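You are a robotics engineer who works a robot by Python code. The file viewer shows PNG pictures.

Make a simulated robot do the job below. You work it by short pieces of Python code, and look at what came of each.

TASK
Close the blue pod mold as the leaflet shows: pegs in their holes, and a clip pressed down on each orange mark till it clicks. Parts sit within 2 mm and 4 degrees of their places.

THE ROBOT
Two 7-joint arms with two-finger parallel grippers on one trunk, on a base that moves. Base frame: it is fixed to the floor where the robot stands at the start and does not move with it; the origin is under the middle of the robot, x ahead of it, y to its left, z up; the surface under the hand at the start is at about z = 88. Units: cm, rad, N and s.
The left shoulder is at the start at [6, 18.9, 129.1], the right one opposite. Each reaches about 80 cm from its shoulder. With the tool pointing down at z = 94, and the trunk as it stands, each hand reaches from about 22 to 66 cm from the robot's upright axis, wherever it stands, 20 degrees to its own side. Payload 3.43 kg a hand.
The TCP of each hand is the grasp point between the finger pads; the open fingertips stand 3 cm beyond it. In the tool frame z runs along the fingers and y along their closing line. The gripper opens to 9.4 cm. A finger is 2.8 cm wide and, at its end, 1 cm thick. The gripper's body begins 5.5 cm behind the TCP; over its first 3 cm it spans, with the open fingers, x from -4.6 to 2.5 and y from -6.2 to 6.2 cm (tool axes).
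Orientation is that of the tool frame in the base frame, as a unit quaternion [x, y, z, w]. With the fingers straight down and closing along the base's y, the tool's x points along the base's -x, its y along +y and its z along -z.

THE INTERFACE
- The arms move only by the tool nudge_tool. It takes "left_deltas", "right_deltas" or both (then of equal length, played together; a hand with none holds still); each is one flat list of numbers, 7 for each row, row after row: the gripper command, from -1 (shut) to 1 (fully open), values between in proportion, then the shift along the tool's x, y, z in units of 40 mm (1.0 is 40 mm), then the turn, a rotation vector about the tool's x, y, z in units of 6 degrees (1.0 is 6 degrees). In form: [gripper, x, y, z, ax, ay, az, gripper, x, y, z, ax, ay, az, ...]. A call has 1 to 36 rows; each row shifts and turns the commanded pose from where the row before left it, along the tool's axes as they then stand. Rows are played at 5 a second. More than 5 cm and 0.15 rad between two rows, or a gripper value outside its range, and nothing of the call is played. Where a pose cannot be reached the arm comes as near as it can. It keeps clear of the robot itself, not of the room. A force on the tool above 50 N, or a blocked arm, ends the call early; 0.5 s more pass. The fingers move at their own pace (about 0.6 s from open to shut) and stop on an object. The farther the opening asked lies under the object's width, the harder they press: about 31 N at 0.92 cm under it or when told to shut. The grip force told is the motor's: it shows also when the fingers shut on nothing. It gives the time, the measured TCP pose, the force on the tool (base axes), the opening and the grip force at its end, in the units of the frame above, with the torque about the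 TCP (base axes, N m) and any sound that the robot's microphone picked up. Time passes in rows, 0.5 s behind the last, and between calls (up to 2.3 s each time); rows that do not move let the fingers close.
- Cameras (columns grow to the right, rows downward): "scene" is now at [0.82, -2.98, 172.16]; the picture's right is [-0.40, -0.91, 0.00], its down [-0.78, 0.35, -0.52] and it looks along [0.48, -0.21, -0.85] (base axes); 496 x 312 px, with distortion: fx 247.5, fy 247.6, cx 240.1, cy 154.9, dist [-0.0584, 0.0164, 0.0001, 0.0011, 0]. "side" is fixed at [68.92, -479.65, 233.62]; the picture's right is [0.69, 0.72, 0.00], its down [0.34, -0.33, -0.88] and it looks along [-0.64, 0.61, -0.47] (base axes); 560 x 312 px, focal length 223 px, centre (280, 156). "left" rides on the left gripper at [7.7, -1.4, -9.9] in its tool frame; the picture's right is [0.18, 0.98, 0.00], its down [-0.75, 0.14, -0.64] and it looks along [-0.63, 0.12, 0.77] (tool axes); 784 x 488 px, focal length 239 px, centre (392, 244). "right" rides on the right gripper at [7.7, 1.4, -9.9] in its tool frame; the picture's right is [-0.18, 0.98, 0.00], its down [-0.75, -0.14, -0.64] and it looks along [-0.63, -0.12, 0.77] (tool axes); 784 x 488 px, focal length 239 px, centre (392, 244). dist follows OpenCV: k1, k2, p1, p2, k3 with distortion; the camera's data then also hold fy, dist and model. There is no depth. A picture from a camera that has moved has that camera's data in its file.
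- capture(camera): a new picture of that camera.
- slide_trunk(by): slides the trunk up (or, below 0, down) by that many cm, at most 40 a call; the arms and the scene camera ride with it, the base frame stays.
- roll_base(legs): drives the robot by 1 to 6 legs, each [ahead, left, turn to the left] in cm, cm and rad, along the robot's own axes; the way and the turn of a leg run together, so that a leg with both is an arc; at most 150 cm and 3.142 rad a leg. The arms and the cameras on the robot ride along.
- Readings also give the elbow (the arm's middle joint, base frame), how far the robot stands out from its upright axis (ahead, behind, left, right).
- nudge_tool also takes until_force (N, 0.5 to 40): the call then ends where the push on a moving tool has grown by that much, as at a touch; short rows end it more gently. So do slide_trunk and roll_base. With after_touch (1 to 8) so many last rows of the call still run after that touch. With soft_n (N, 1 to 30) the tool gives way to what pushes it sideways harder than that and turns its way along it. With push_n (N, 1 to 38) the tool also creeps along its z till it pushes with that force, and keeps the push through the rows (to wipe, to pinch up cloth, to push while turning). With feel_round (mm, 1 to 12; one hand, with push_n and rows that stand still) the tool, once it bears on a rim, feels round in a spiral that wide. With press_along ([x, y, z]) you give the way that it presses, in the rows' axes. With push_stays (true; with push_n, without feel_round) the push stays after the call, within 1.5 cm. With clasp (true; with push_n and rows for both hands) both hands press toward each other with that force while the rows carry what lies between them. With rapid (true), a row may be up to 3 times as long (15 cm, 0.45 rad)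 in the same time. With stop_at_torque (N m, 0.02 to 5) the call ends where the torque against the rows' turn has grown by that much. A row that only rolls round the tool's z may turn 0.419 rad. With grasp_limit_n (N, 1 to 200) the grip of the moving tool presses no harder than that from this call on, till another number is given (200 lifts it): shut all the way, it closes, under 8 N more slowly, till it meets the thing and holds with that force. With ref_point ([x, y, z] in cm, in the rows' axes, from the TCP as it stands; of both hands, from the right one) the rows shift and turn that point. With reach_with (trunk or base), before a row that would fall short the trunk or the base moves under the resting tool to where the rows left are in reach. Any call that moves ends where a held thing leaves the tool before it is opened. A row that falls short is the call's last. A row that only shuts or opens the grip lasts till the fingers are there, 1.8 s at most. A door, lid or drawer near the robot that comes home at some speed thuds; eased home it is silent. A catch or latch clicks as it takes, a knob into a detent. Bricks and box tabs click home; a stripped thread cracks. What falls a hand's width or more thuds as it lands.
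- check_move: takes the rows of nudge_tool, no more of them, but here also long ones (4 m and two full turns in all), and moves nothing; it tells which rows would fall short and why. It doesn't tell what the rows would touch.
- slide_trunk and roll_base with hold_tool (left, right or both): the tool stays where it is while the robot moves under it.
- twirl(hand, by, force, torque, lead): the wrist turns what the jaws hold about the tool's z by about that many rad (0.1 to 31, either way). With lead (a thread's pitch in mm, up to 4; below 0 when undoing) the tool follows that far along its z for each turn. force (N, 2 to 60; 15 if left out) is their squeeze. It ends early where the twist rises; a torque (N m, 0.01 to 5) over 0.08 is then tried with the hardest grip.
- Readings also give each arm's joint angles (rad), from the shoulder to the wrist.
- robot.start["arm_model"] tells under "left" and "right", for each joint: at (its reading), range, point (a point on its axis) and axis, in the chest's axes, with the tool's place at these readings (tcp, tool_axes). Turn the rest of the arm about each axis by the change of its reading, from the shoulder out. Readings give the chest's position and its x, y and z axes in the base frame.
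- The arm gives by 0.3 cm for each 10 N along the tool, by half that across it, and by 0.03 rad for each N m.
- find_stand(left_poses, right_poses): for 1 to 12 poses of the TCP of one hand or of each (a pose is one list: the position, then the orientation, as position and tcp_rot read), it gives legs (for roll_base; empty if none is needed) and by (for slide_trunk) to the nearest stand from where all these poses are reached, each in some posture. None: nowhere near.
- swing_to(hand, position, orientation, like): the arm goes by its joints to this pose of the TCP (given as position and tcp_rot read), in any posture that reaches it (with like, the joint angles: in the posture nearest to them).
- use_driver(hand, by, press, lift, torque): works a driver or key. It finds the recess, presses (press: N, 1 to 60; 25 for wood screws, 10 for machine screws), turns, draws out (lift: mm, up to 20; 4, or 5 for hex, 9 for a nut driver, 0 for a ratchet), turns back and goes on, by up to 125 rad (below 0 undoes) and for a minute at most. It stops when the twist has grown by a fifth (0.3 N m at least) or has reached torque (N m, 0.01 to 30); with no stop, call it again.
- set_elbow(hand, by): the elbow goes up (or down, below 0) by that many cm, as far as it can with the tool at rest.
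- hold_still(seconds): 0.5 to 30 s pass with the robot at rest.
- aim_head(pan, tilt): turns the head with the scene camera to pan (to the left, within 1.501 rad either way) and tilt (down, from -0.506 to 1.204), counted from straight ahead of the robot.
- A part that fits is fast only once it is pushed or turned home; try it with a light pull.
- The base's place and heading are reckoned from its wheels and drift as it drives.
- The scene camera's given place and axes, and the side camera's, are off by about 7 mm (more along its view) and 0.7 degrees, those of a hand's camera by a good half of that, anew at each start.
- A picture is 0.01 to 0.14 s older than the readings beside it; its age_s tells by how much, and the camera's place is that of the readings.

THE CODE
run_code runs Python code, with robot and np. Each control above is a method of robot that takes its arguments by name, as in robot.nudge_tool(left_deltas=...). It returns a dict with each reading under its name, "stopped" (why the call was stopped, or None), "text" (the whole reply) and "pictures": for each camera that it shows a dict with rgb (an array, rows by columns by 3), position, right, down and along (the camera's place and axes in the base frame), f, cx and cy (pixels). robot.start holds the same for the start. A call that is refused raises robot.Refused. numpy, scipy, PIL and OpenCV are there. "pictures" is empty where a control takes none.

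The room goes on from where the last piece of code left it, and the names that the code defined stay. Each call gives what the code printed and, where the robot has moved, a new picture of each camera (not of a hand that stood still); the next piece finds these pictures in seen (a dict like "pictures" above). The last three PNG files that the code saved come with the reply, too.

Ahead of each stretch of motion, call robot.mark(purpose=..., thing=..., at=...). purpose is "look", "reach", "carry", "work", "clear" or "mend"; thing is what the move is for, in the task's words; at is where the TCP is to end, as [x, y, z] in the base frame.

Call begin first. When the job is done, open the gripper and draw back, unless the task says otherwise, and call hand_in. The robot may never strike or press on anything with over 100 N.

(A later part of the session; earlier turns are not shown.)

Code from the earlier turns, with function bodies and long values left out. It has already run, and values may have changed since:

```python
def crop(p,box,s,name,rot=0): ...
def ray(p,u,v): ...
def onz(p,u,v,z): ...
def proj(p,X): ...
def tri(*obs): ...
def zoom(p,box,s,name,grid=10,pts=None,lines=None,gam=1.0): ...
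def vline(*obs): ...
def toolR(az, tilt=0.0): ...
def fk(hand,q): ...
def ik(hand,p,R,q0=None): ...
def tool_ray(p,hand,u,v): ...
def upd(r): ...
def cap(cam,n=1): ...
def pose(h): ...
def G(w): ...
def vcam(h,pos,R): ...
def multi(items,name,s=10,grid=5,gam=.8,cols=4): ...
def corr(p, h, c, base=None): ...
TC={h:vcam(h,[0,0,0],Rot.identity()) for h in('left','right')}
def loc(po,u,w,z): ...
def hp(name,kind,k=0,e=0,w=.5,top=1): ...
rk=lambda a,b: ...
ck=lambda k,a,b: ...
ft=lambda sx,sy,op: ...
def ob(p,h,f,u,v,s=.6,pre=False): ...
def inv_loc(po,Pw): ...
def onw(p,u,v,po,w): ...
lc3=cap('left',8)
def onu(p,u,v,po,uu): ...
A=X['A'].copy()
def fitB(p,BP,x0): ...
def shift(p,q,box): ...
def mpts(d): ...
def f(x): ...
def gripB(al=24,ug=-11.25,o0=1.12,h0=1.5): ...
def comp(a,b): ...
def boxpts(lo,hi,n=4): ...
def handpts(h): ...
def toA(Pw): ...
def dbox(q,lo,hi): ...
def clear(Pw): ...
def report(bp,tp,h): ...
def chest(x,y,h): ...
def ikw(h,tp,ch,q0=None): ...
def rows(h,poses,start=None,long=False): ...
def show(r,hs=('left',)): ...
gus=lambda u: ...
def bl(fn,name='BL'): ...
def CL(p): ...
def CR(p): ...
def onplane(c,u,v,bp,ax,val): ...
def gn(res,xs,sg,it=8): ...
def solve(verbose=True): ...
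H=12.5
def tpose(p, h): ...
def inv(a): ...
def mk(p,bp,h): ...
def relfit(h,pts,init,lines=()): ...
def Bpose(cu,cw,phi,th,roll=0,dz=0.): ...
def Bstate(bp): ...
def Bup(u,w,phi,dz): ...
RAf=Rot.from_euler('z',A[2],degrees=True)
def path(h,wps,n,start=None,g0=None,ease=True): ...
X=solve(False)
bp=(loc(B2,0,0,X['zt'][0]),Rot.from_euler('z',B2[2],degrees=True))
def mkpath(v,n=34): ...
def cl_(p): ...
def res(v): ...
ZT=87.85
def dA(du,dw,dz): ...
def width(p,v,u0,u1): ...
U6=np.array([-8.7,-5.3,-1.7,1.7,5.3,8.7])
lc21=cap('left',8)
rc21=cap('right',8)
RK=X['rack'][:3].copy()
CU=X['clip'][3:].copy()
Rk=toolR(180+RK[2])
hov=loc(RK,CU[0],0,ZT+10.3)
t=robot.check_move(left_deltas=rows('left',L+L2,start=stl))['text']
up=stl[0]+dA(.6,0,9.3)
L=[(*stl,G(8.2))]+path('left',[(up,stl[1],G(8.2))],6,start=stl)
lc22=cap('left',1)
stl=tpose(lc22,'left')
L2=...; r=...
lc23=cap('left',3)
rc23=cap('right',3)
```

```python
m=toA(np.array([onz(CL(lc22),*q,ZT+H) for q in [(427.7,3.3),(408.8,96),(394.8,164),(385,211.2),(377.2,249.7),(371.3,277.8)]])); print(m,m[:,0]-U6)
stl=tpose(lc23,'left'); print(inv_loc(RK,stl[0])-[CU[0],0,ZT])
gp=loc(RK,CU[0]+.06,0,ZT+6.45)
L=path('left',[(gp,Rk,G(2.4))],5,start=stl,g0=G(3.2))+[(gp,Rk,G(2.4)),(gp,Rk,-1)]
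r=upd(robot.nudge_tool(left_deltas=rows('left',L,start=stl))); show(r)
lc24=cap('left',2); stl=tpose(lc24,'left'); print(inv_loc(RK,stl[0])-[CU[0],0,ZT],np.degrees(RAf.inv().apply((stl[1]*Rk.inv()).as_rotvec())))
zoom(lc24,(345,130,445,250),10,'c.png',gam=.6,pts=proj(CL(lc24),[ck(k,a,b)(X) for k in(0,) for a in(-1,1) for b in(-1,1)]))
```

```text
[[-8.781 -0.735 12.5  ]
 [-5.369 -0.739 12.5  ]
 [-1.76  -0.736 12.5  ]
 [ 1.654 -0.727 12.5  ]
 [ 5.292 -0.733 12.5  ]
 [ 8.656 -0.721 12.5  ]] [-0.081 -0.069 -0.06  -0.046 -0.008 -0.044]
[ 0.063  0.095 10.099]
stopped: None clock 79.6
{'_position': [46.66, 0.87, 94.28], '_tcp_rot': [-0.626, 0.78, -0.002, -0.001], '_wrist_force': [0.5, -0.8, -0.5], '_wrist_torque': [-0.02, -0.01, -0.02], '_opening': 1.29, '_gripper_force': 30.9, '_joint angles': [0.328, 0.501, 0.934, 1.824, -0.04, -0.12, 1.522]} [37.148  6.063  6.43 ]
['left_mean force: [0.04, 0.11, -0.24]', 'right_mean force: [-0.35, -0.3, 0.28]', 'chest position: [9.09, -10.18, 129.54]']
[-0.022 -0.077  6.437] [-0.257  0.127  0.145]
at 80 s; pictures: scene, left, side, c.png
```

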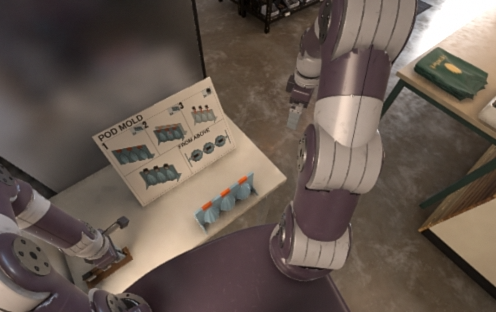

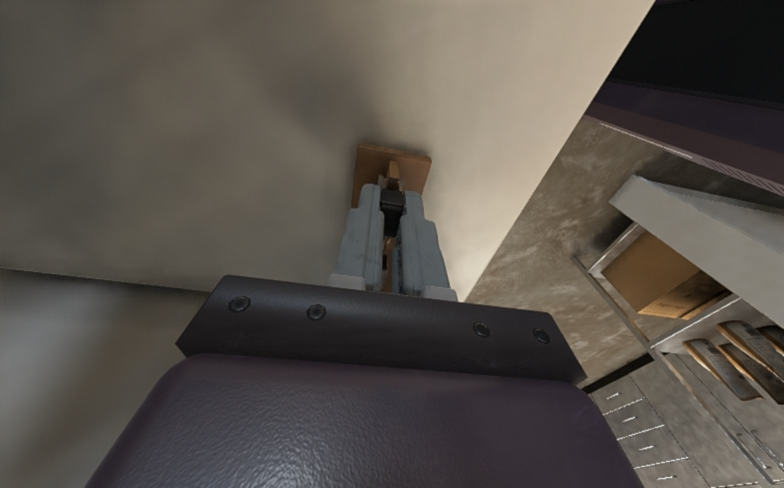

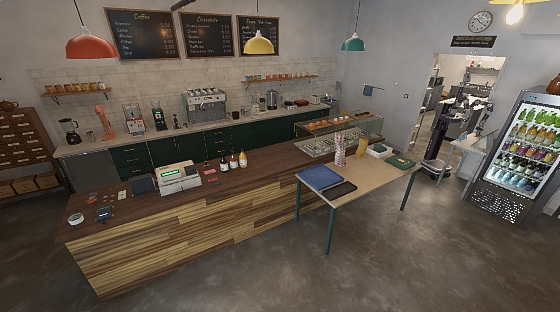

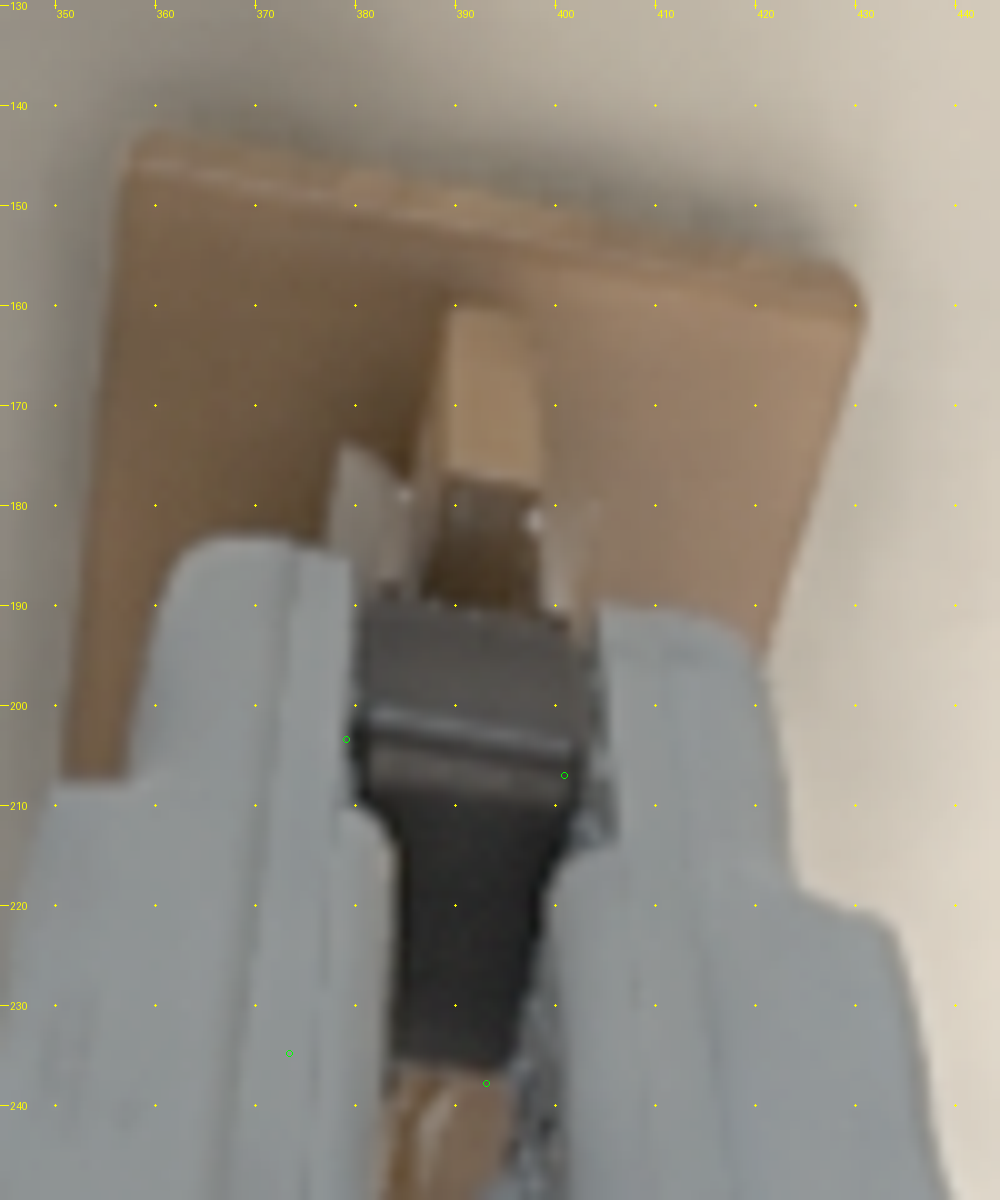

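```python
TCL=corr(TC['left'],'left',X['cl'])
print('clip top in tool',[onz(TCL,*q,1.52) for q in [(391.7,202.3),(386,236.2)]])
MU,MW=-.05,-.73; Rm=toolR(180+A[2]); 
hv=loc(A,MU-7,MW,ZT+18.2)
L=path('left',[(stl[0]+[0,0,3.2],stl[1],-1),(loc(A,30,5,ZT+15.5),stl[1],-1),(loc(A,14,2,ZT+20.3),Rm,-1),(hv+dA(3,.2,1.6),Rm,-1),(hv,Rm,-1)],22,start=stl)
for p in L: print(toA(p[0][None])[0])
t=robot.check_move(left_deltas=rows('left',L,start=stl))['text']; print(t)
if 'every row' in t:
    robot.mark(purpose="carry",thing="first clip, to the right orange mark",at=[float(a) for a in hv])
    r=upd(robot.nudge_tool(left_deltas=rows('left',L,start=stl))); show(r)
    lc25=cap('left',3); rc25=cap('right',3); stl=tpose(lc25,'left'); print(toA(stl[0][None]),np.degrees(RAf.inv().apply((stl[1]*Rm.inv()).as_rotvec())))
    zoom(lc25,(340,50,460,250),7,'a.png',gam=.7)
    zoom(rc25,(465,100,675,235),7,'b.png',gam=.9)
```

```text
clip top in tool [array([ 1.272, -0.019,  1.52 ]), array([-1.083,  0.08 ,  1.52 ])]
[37.079  5.99   7.642]
[37.079  5.99   9.095]
[36.886  5.965 10.536]
[35.741  5.813 12.053]
[33.684  5.533 13.562]
[31.167  5.176 14.929]
[28.823  4.808 16.065]
[26.323  4.354 17.198]
[23.606  3.821 18.292]
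[20.737  3.246 19.242]
[17.792  2.671 19.939]
[14.85   2.141 20.28 ]
[11.947  1.667 20.296]
[ 9.038  1.198 20.272]
[ 6.196  0.752 20.228]
[ 3.495  0.352 20.161]
[ 1.     0.014 20.074]
[-1.24  -0.256 19.971]
[-3.185 -0.455 19.858]
[-4.808 -0.589 19.611]
[-6.089 -0.675 18.857]
[-7.05 -0.73 18.2 ]
every row is in reach
stopped: None clock 84.5
{'_position': [31.05, -41.07, 106.11], '_tcp_rot': [-0.632, 0.775, 0.001, -0.003], '_wrist_force': [0.4, -0.3, -0.2], '_wrist_torque': [0.0, -0.01, -0.02], '_opening': 1.29, '_gripper_force': 30.9, '_joint angles': [-0.923, 0.864, 0.086, 1.562, 0.01, 0.627, 2.744]} [-7.092 -0.676 18.26 ]
['chest position: [8.97, -10.34, 129.84]']
[[-7.132 -0.573 18.226]] [0.323 0.172 0.215]
at 85 s; pictures: scene, left, side, a.png, b.png
```

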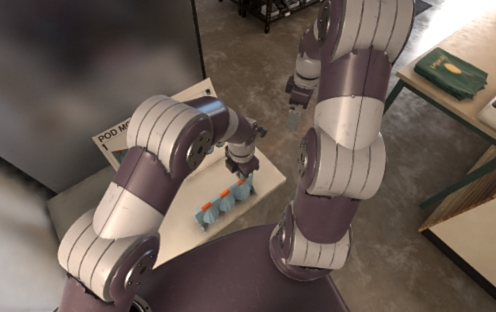

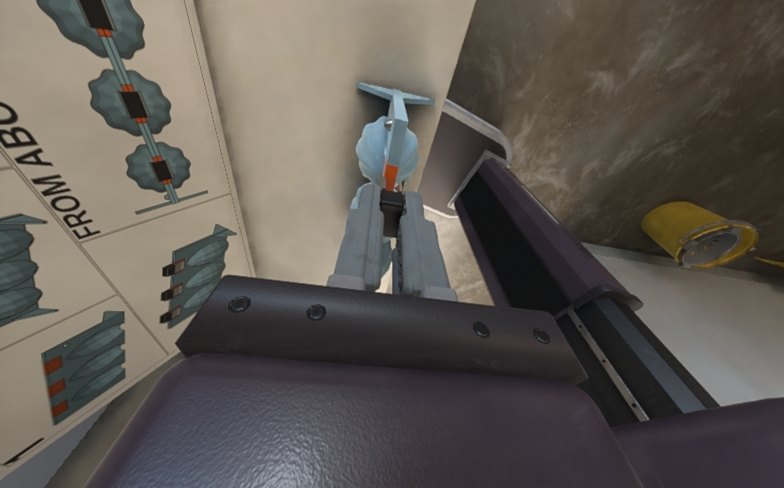

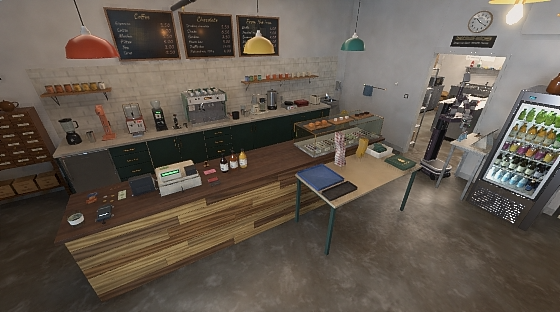

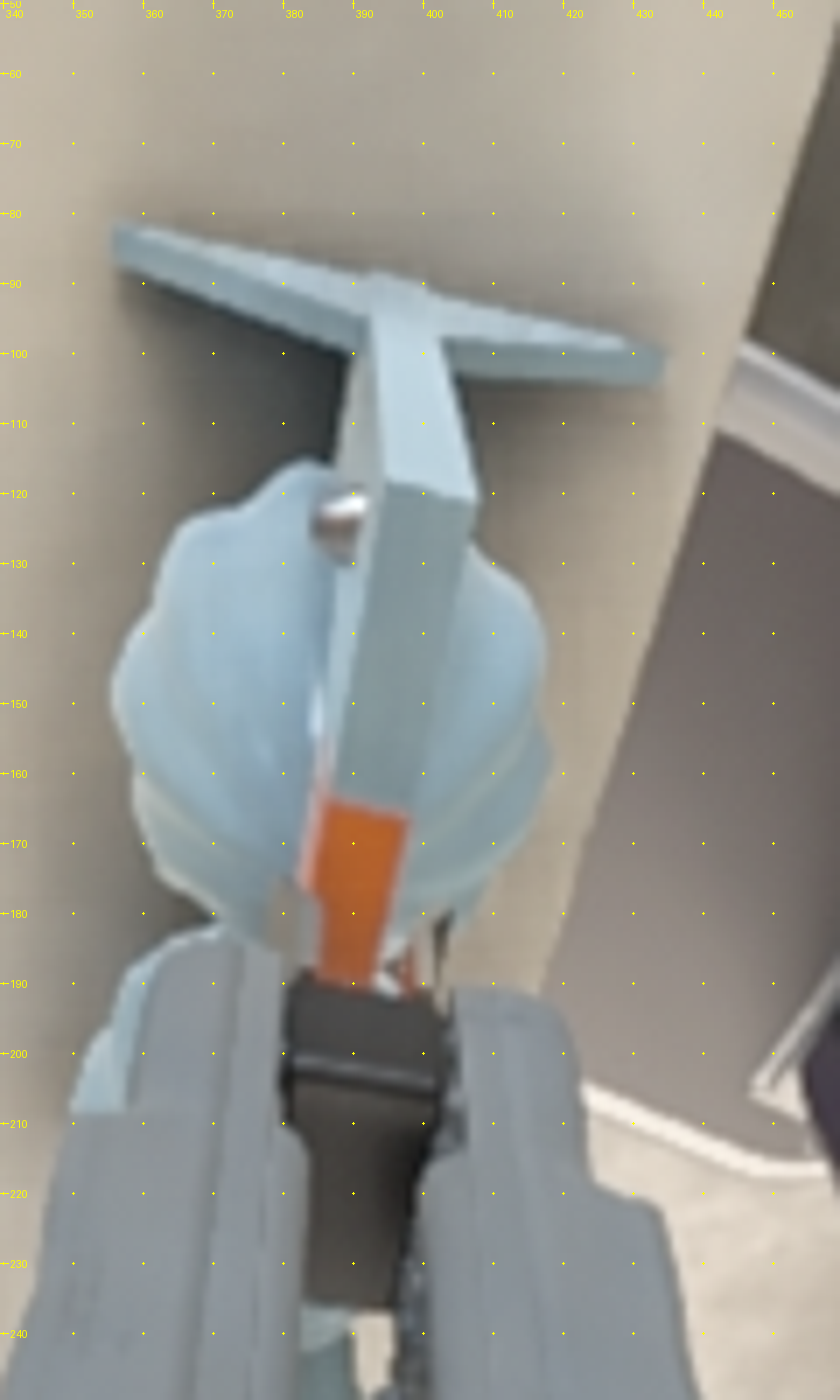

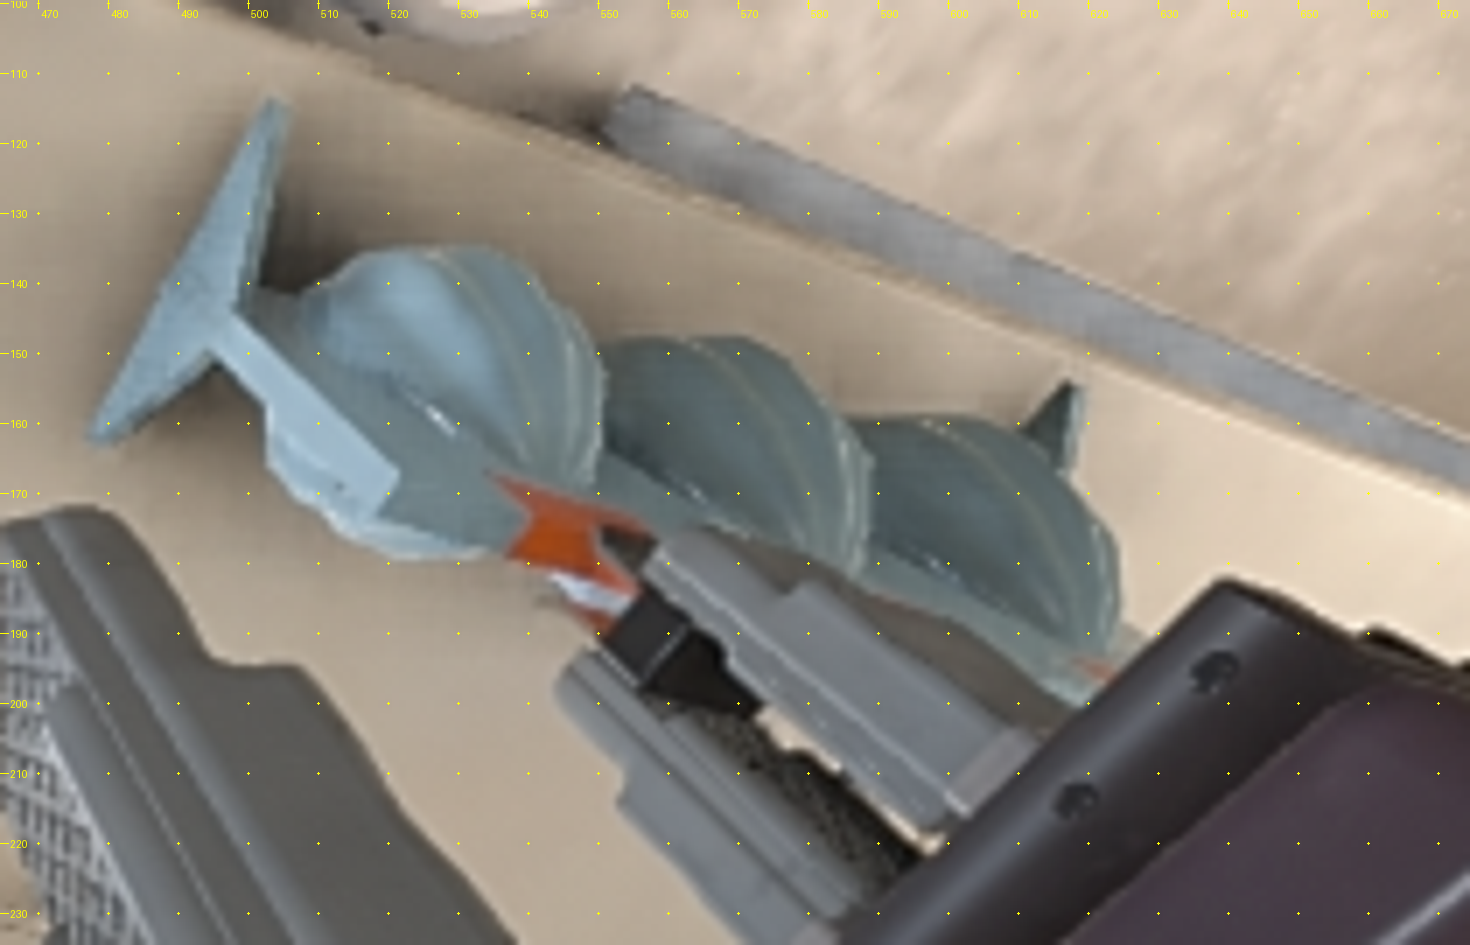

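```python
c=CL(lc25); mm=toA(np.array([onz(c,*q,ZT+H) for q in [(401.1,119.5),(392,165)]])); print(mm,mm[:,0]+[4.5,1.7])
print('lips in tool',[onz(TCL,*q,4.9) for q in [(378.5,174),(404.3,179.5)]],'block bottom edge',onz(TCL,391.5,190.3,3.03))
print('rail',[onz(TCL,*q,3.1) for q in [(388.7,176.5),(398.6,178.7)]])
print('clip centre',toA((stl[0]+stl[1].apply([.09,0,4]))[None]))
print('slip',shift(lc24,lc25,(380,192,403,212)))
```

```text
[[-11.598  -0.54   12.5  ]
 [ -8.798  -0.539  12.5  ]] [-7.098 -7.098]
lips in tool [array([ 1.227, -0.871,  4.9  ]), array([1.17 , 0.849, 4.9  ])] block bottom edge [ 1.201 -0.015  3.03 ]
rail [array([ 1.986, -0.327,  3.1  ]), array([1.961, 0.256, 3.1  ])]
clip centre [[-7.234 -0.596 14.227]]
slip (array([-0.139, -0.021], dtype=float32), 0.825)
at 85 s; pictures: none, as the robot has not moved
```

```python
tu,tw=-7.098+.06,-.54
Rp=toolR(180+A[2]+.1)
robot.mark(purpose="work",thing="first clip: press it down on the right orange mark",at=[float(a) for a in loc(A,tu,tw,ZT+15.55)])
L=[(loc(A,tu,tw,ZT+z),Rp,-1) for z in (17.9,17.5,17.15,16.85,16.55,16.25,15.95,15.7,15.5,15.3,15.1)]
r=upd(robot.nudge_tool(left_deltas=rows('left',L,start=stl),until_force=22)); show(r)
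lc26=cap('left',1); rc26=cap('right',1); stl=tpose(lc26,'left'); print(toA(stl[0][None]),np.degrees(RAf.inv().apply((stl[1]*Rm.inv()).as_rotvec())))
zoom(lc26,(340,80,460,250),8,'a.png',gam=.7)
zoom(rc26,(465,100,675,235),7,'b.png',gam=.9)
```

```text
stopped: None clock 87.0
{'_position': [31.25, -40.96, 103.36], '_tcp_rot': [-0.632, 0.775, -0.002, -0.002], '_wrist_force': [-0.1, 0.2, 6.5], '_wrist_torque': [-0.13, 0.02, -0.01], '_opening': 1.29, '_gripper_force': 30.8, '_joint angles': [-0.925, 0.918, 0.11, 1.536, 0.002, 0.571, 2.749]} [-6.944 -0.503 15.51 ]
['chest position: [8.89, -10.27, 129.84]', 'heard: snap']
[[-7.063 -0.519 15.425]] [-0.033  0.18   0.314]
at 87 s; pictures: scene, left, side, a.png, b.png
```

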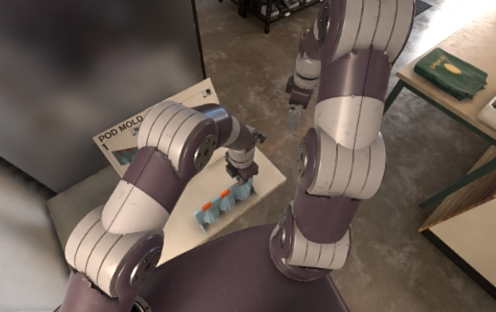

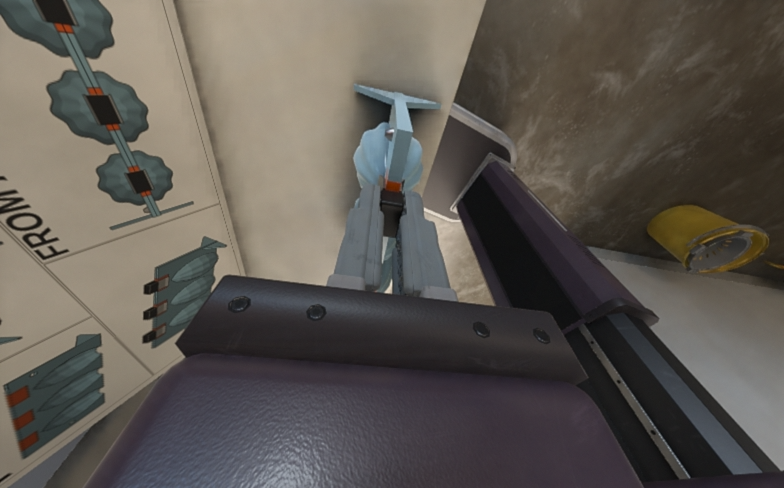

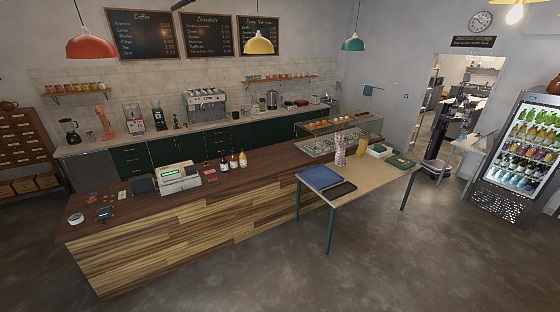

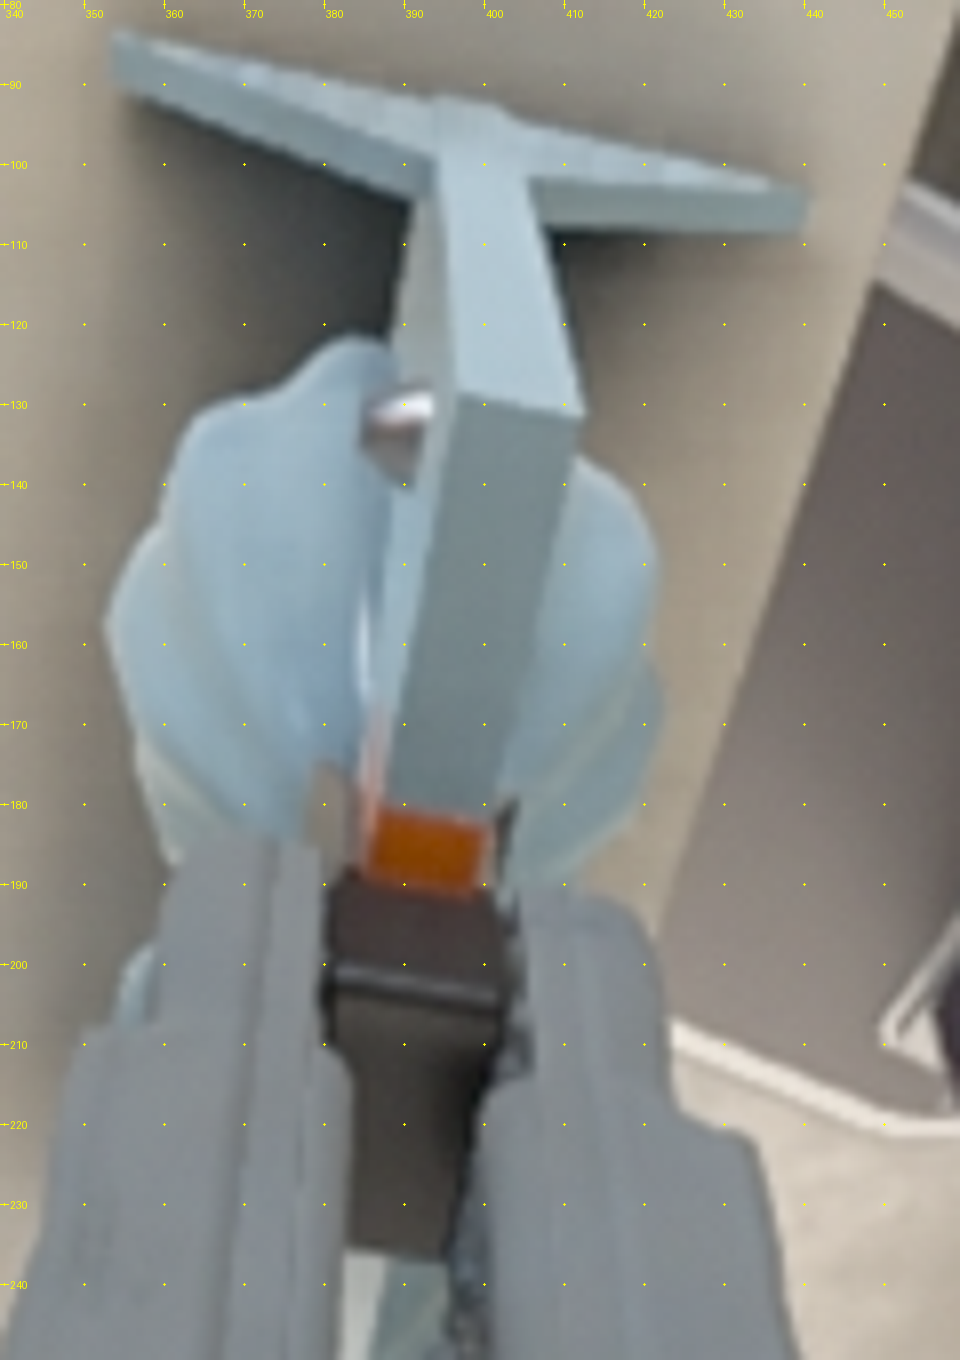

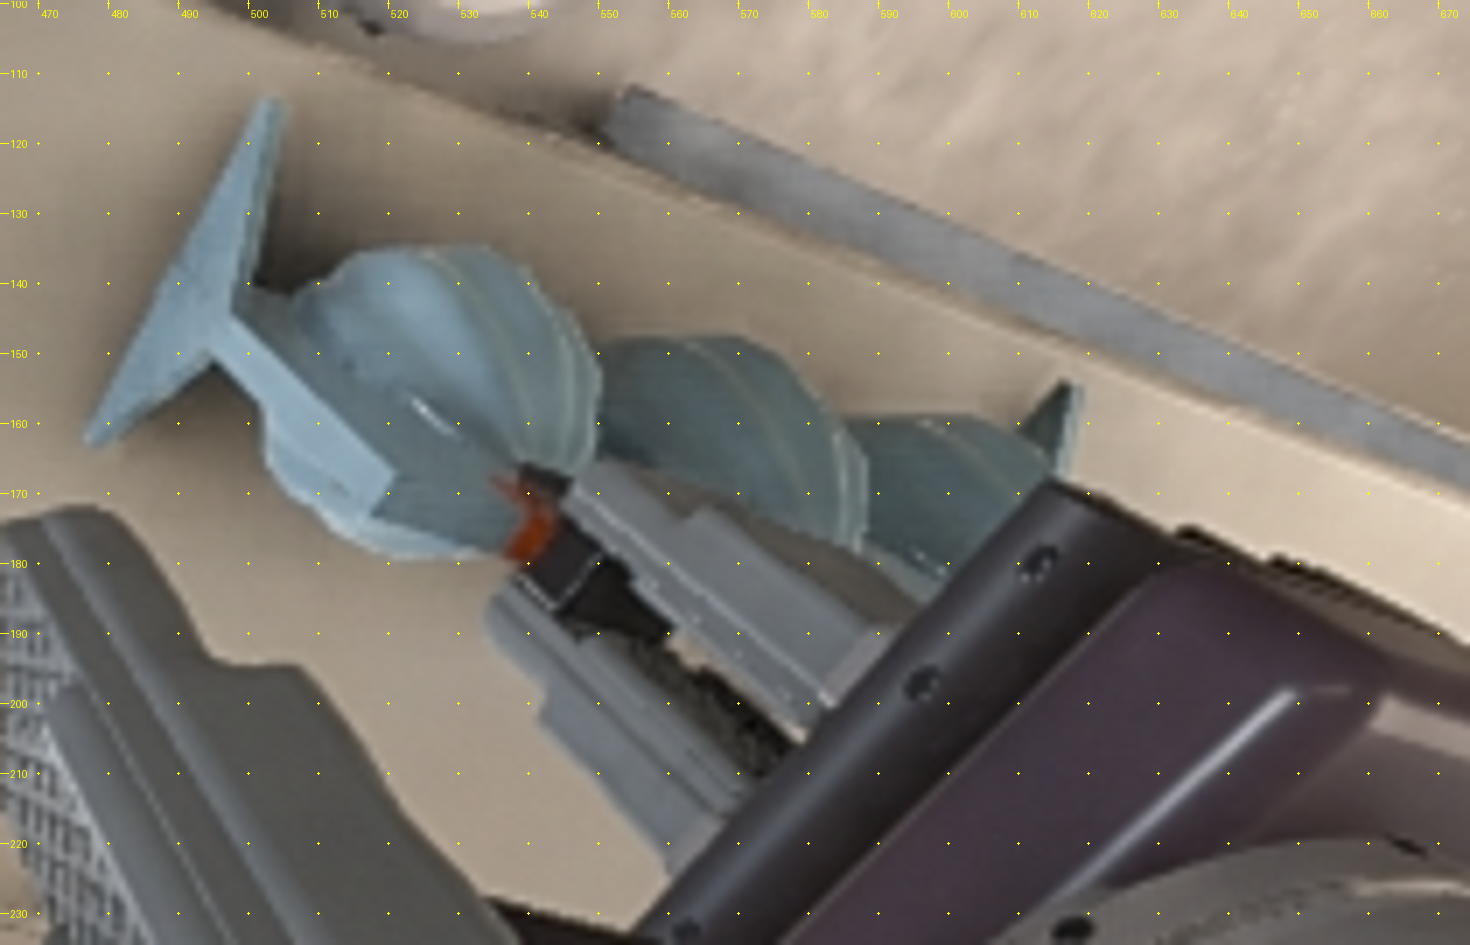

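```python
print('mark edge',onz(TCL,393.3,181.2,2.93),'end',onz(TCL,404.4,130,2.93),'block',onz(TCL,391.7,190.8,2.93))
robot.mark(purpose="work",thing="first clip: light pull to check that it holds",at=[float(a) for a in loc(A,tu,tw,ZT+15.65)])
r=upd(robot.nudge_tool(left_deltas=[-1,0,0,-.07,0,0,0, -1,0,0,-.06,0,0,0, -1,0,0,0,0,0,0])); show(r)
lc27=cap('left',1); rc27=cap('right',1); s=tpose(lc27,'left'); print(toA(s[0][None]))
print('mold vs hand',shift(lc26,lc27,(383,172,404,188)),shift(lc26,lc27,(383,120,418,142)),'mold in right cam',shift(rc26,rc27,(472,110,525,180)))
zoom(lc27,(340,80,460,250),8,'a.png',gam=.7)
```

```text
mark edge [ 1.832 -0.03   2.93 ] end [ 4.61  -0.011  2.93 ] block [ 1.222 -0.007  2.93 ]
stopped: None clock 87.8
{'_position': [31.1, -40.96, 103.55], '_tcp_rot': [-0.632, 0.775, 0.0, -0.002], '_wrist_force': [-0.3, 0.4, -3.6], '_wrist_torque': [-0.2, 0.06, 0.01], '_opening': 1.29, '_gripper_force': 31.0, '_joint angles': [-0.925, 0.911, 0.11, 1.543, 0.002, 0.572, 2.751]} [-6.974 -0.65  15.7  ]
['chest position: [8.94, -10.25, 129.83]']
[[-6.992 -0.572 15.649]]
mold vs hand (array([ 0.014, -0.136], dtype=float32), 0.98) (array([ 0.162, -0.391], dtype=float32), 0.94) mold in right cam (array([1.027, 0.116], dtype=float32), 0.982)
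at 88 s; pictures: scene, side, a.png
```

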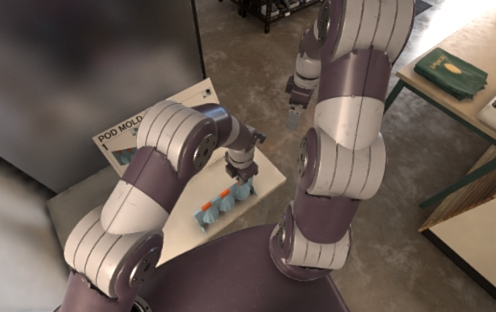

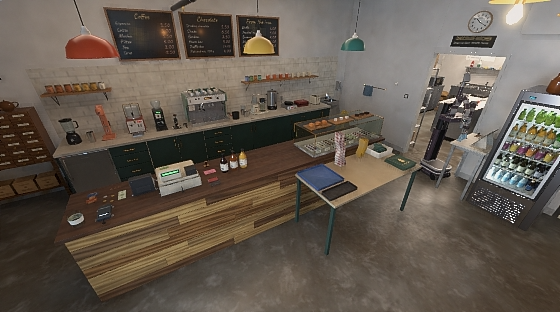

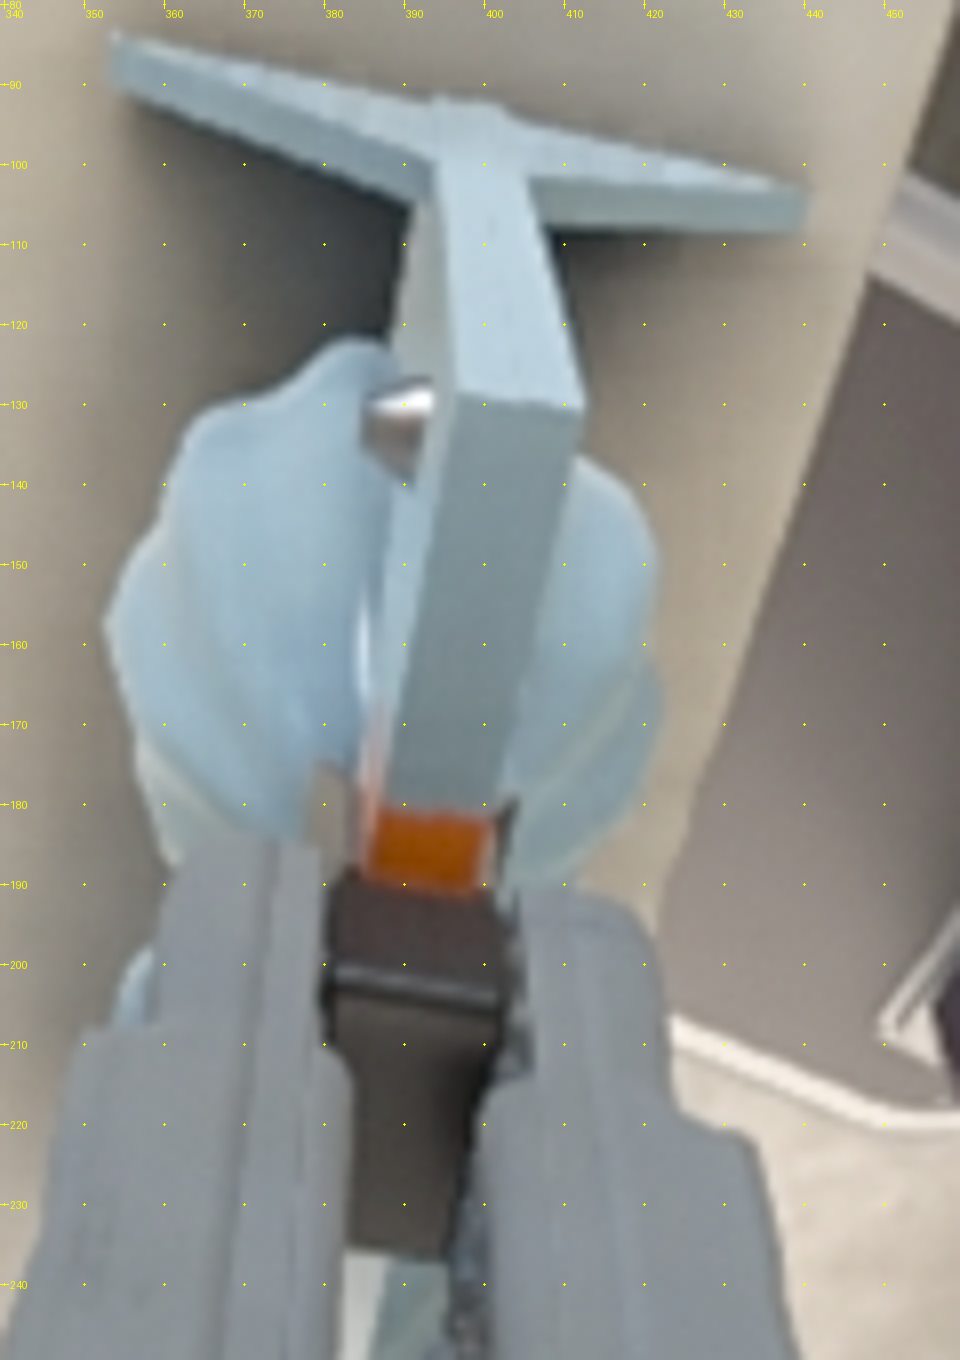

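```python
def release(s,name,nxt):
    dn=s[0]+[0,0,-.22]; up=dn+dA(0,0,3.2)
    robot.mark(purpose="clear",thing=name,at=[float(a) for a in up])
    L=[(dn,s[1],-1),(dn,s[1],-1),(dn,s[1],G(3.2))]+path('left',[(up,s[1],G(3.2))],3,start=(dn,s[1]))
    r=upd(robot.nudge_tool(left_deltas=rows('left',L,start=s))); show(r); return r
r=release(s,"first clip",None)
lc28=cap('left',2); stl=tpose(lc28,'left')
TILT=8
def clipgrip(k,tilt,back=0,du=.04):
    R=toolR(180+RK[2],tilt); tip=loc(RK,CU[k]+du,0,ZT+3.45); return tip-R.apply([0,0,3+back]),R
hov=clipgrip(1,0,3.6)
L2=path('left',[(loc(A,-1,0,ZT+19.3),stl[1],G(3.2)),(loc(A,24,3.5,ZT+17.5),Rk,G(3.2)),(hov[0]+dA(-2,0,2.5),hov[1],G(3.2)),(*hov,G(3.2))],19,start=stl)
t=robot.check_move(left_deltas=rows('left',L2,start=stl))['text']; print(t,report(bp,hov,'left'))
if r['stopped'] is None and 'every row' in t:
    robot.mark(purpose="reach",thing="second clip",at=[float(a) for a in clipgrip(1,0)[0]])
    r=upd(robot.nudge_tool(left_deltas=rows('left',L2,start=stl))); show(r); print(toA(np.array([r['left_elbow']])))
lc29=cap('left',3); rc29=cap('right',3)
zoom(lc28,(340,70,460,290),7,'a.png',gam=.7)
zoom(rc29,(465,100,675,235),7,'b.png',gam=.9)
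zoom(lc29,(335,120,445,290),8,'c.png',gam=.6,pts=proj(CL(lc29),[ck(k,a,b)(X) for k in(1,2) for a in(-1,1) for b in(-1,1)]))
```

```text
stopped: None clock 89.6
{'_position': [31.26, -40.86, 106.55], '_tcp_rot': [-0.63, 0.777, -0.001, 0.003], '_wrist_force': [0.6, 0.2, -0.5], '_wrist_torque': [0.02, 0.03, -0.02], '_opening': 3.15, '_gripper_force': 0.1, '_joint angles': [-0.927, 0.848, 0.094, 1.564, -0.009, 0.634, 2.756]} [-6.844 -0.513 18.7  ]
['chest position: [8.91, -10.22, 129.84]']
every row is in reach  B:leaf 2.1 wall 2.7 | body: | cam: | wrist:
stopped: None clock 94.3
{'_position': [47.94, 5.71, 97.93], '_tcp_rot': [-0.627, 0.779, 0.002, 0.001], '_wrist_force': [-0.3, -0.7, -0.2], '_wrist_torque': [0.0, 0.01, 0.0], '_opening': 3.15, '_gripper_force': 0.2, '_joint angles': [0.517, 0.595, 0.546, 2.105, 0.019, -0.101, 1.276]} [42.148  6.33  10.08 ]
['chest position: [8.98, -10.2, 129.26]']
[[41.87   5.734 57.58 ]]
at 94 s; pictures: scene, left, side, a.png, b.png, c.png
```

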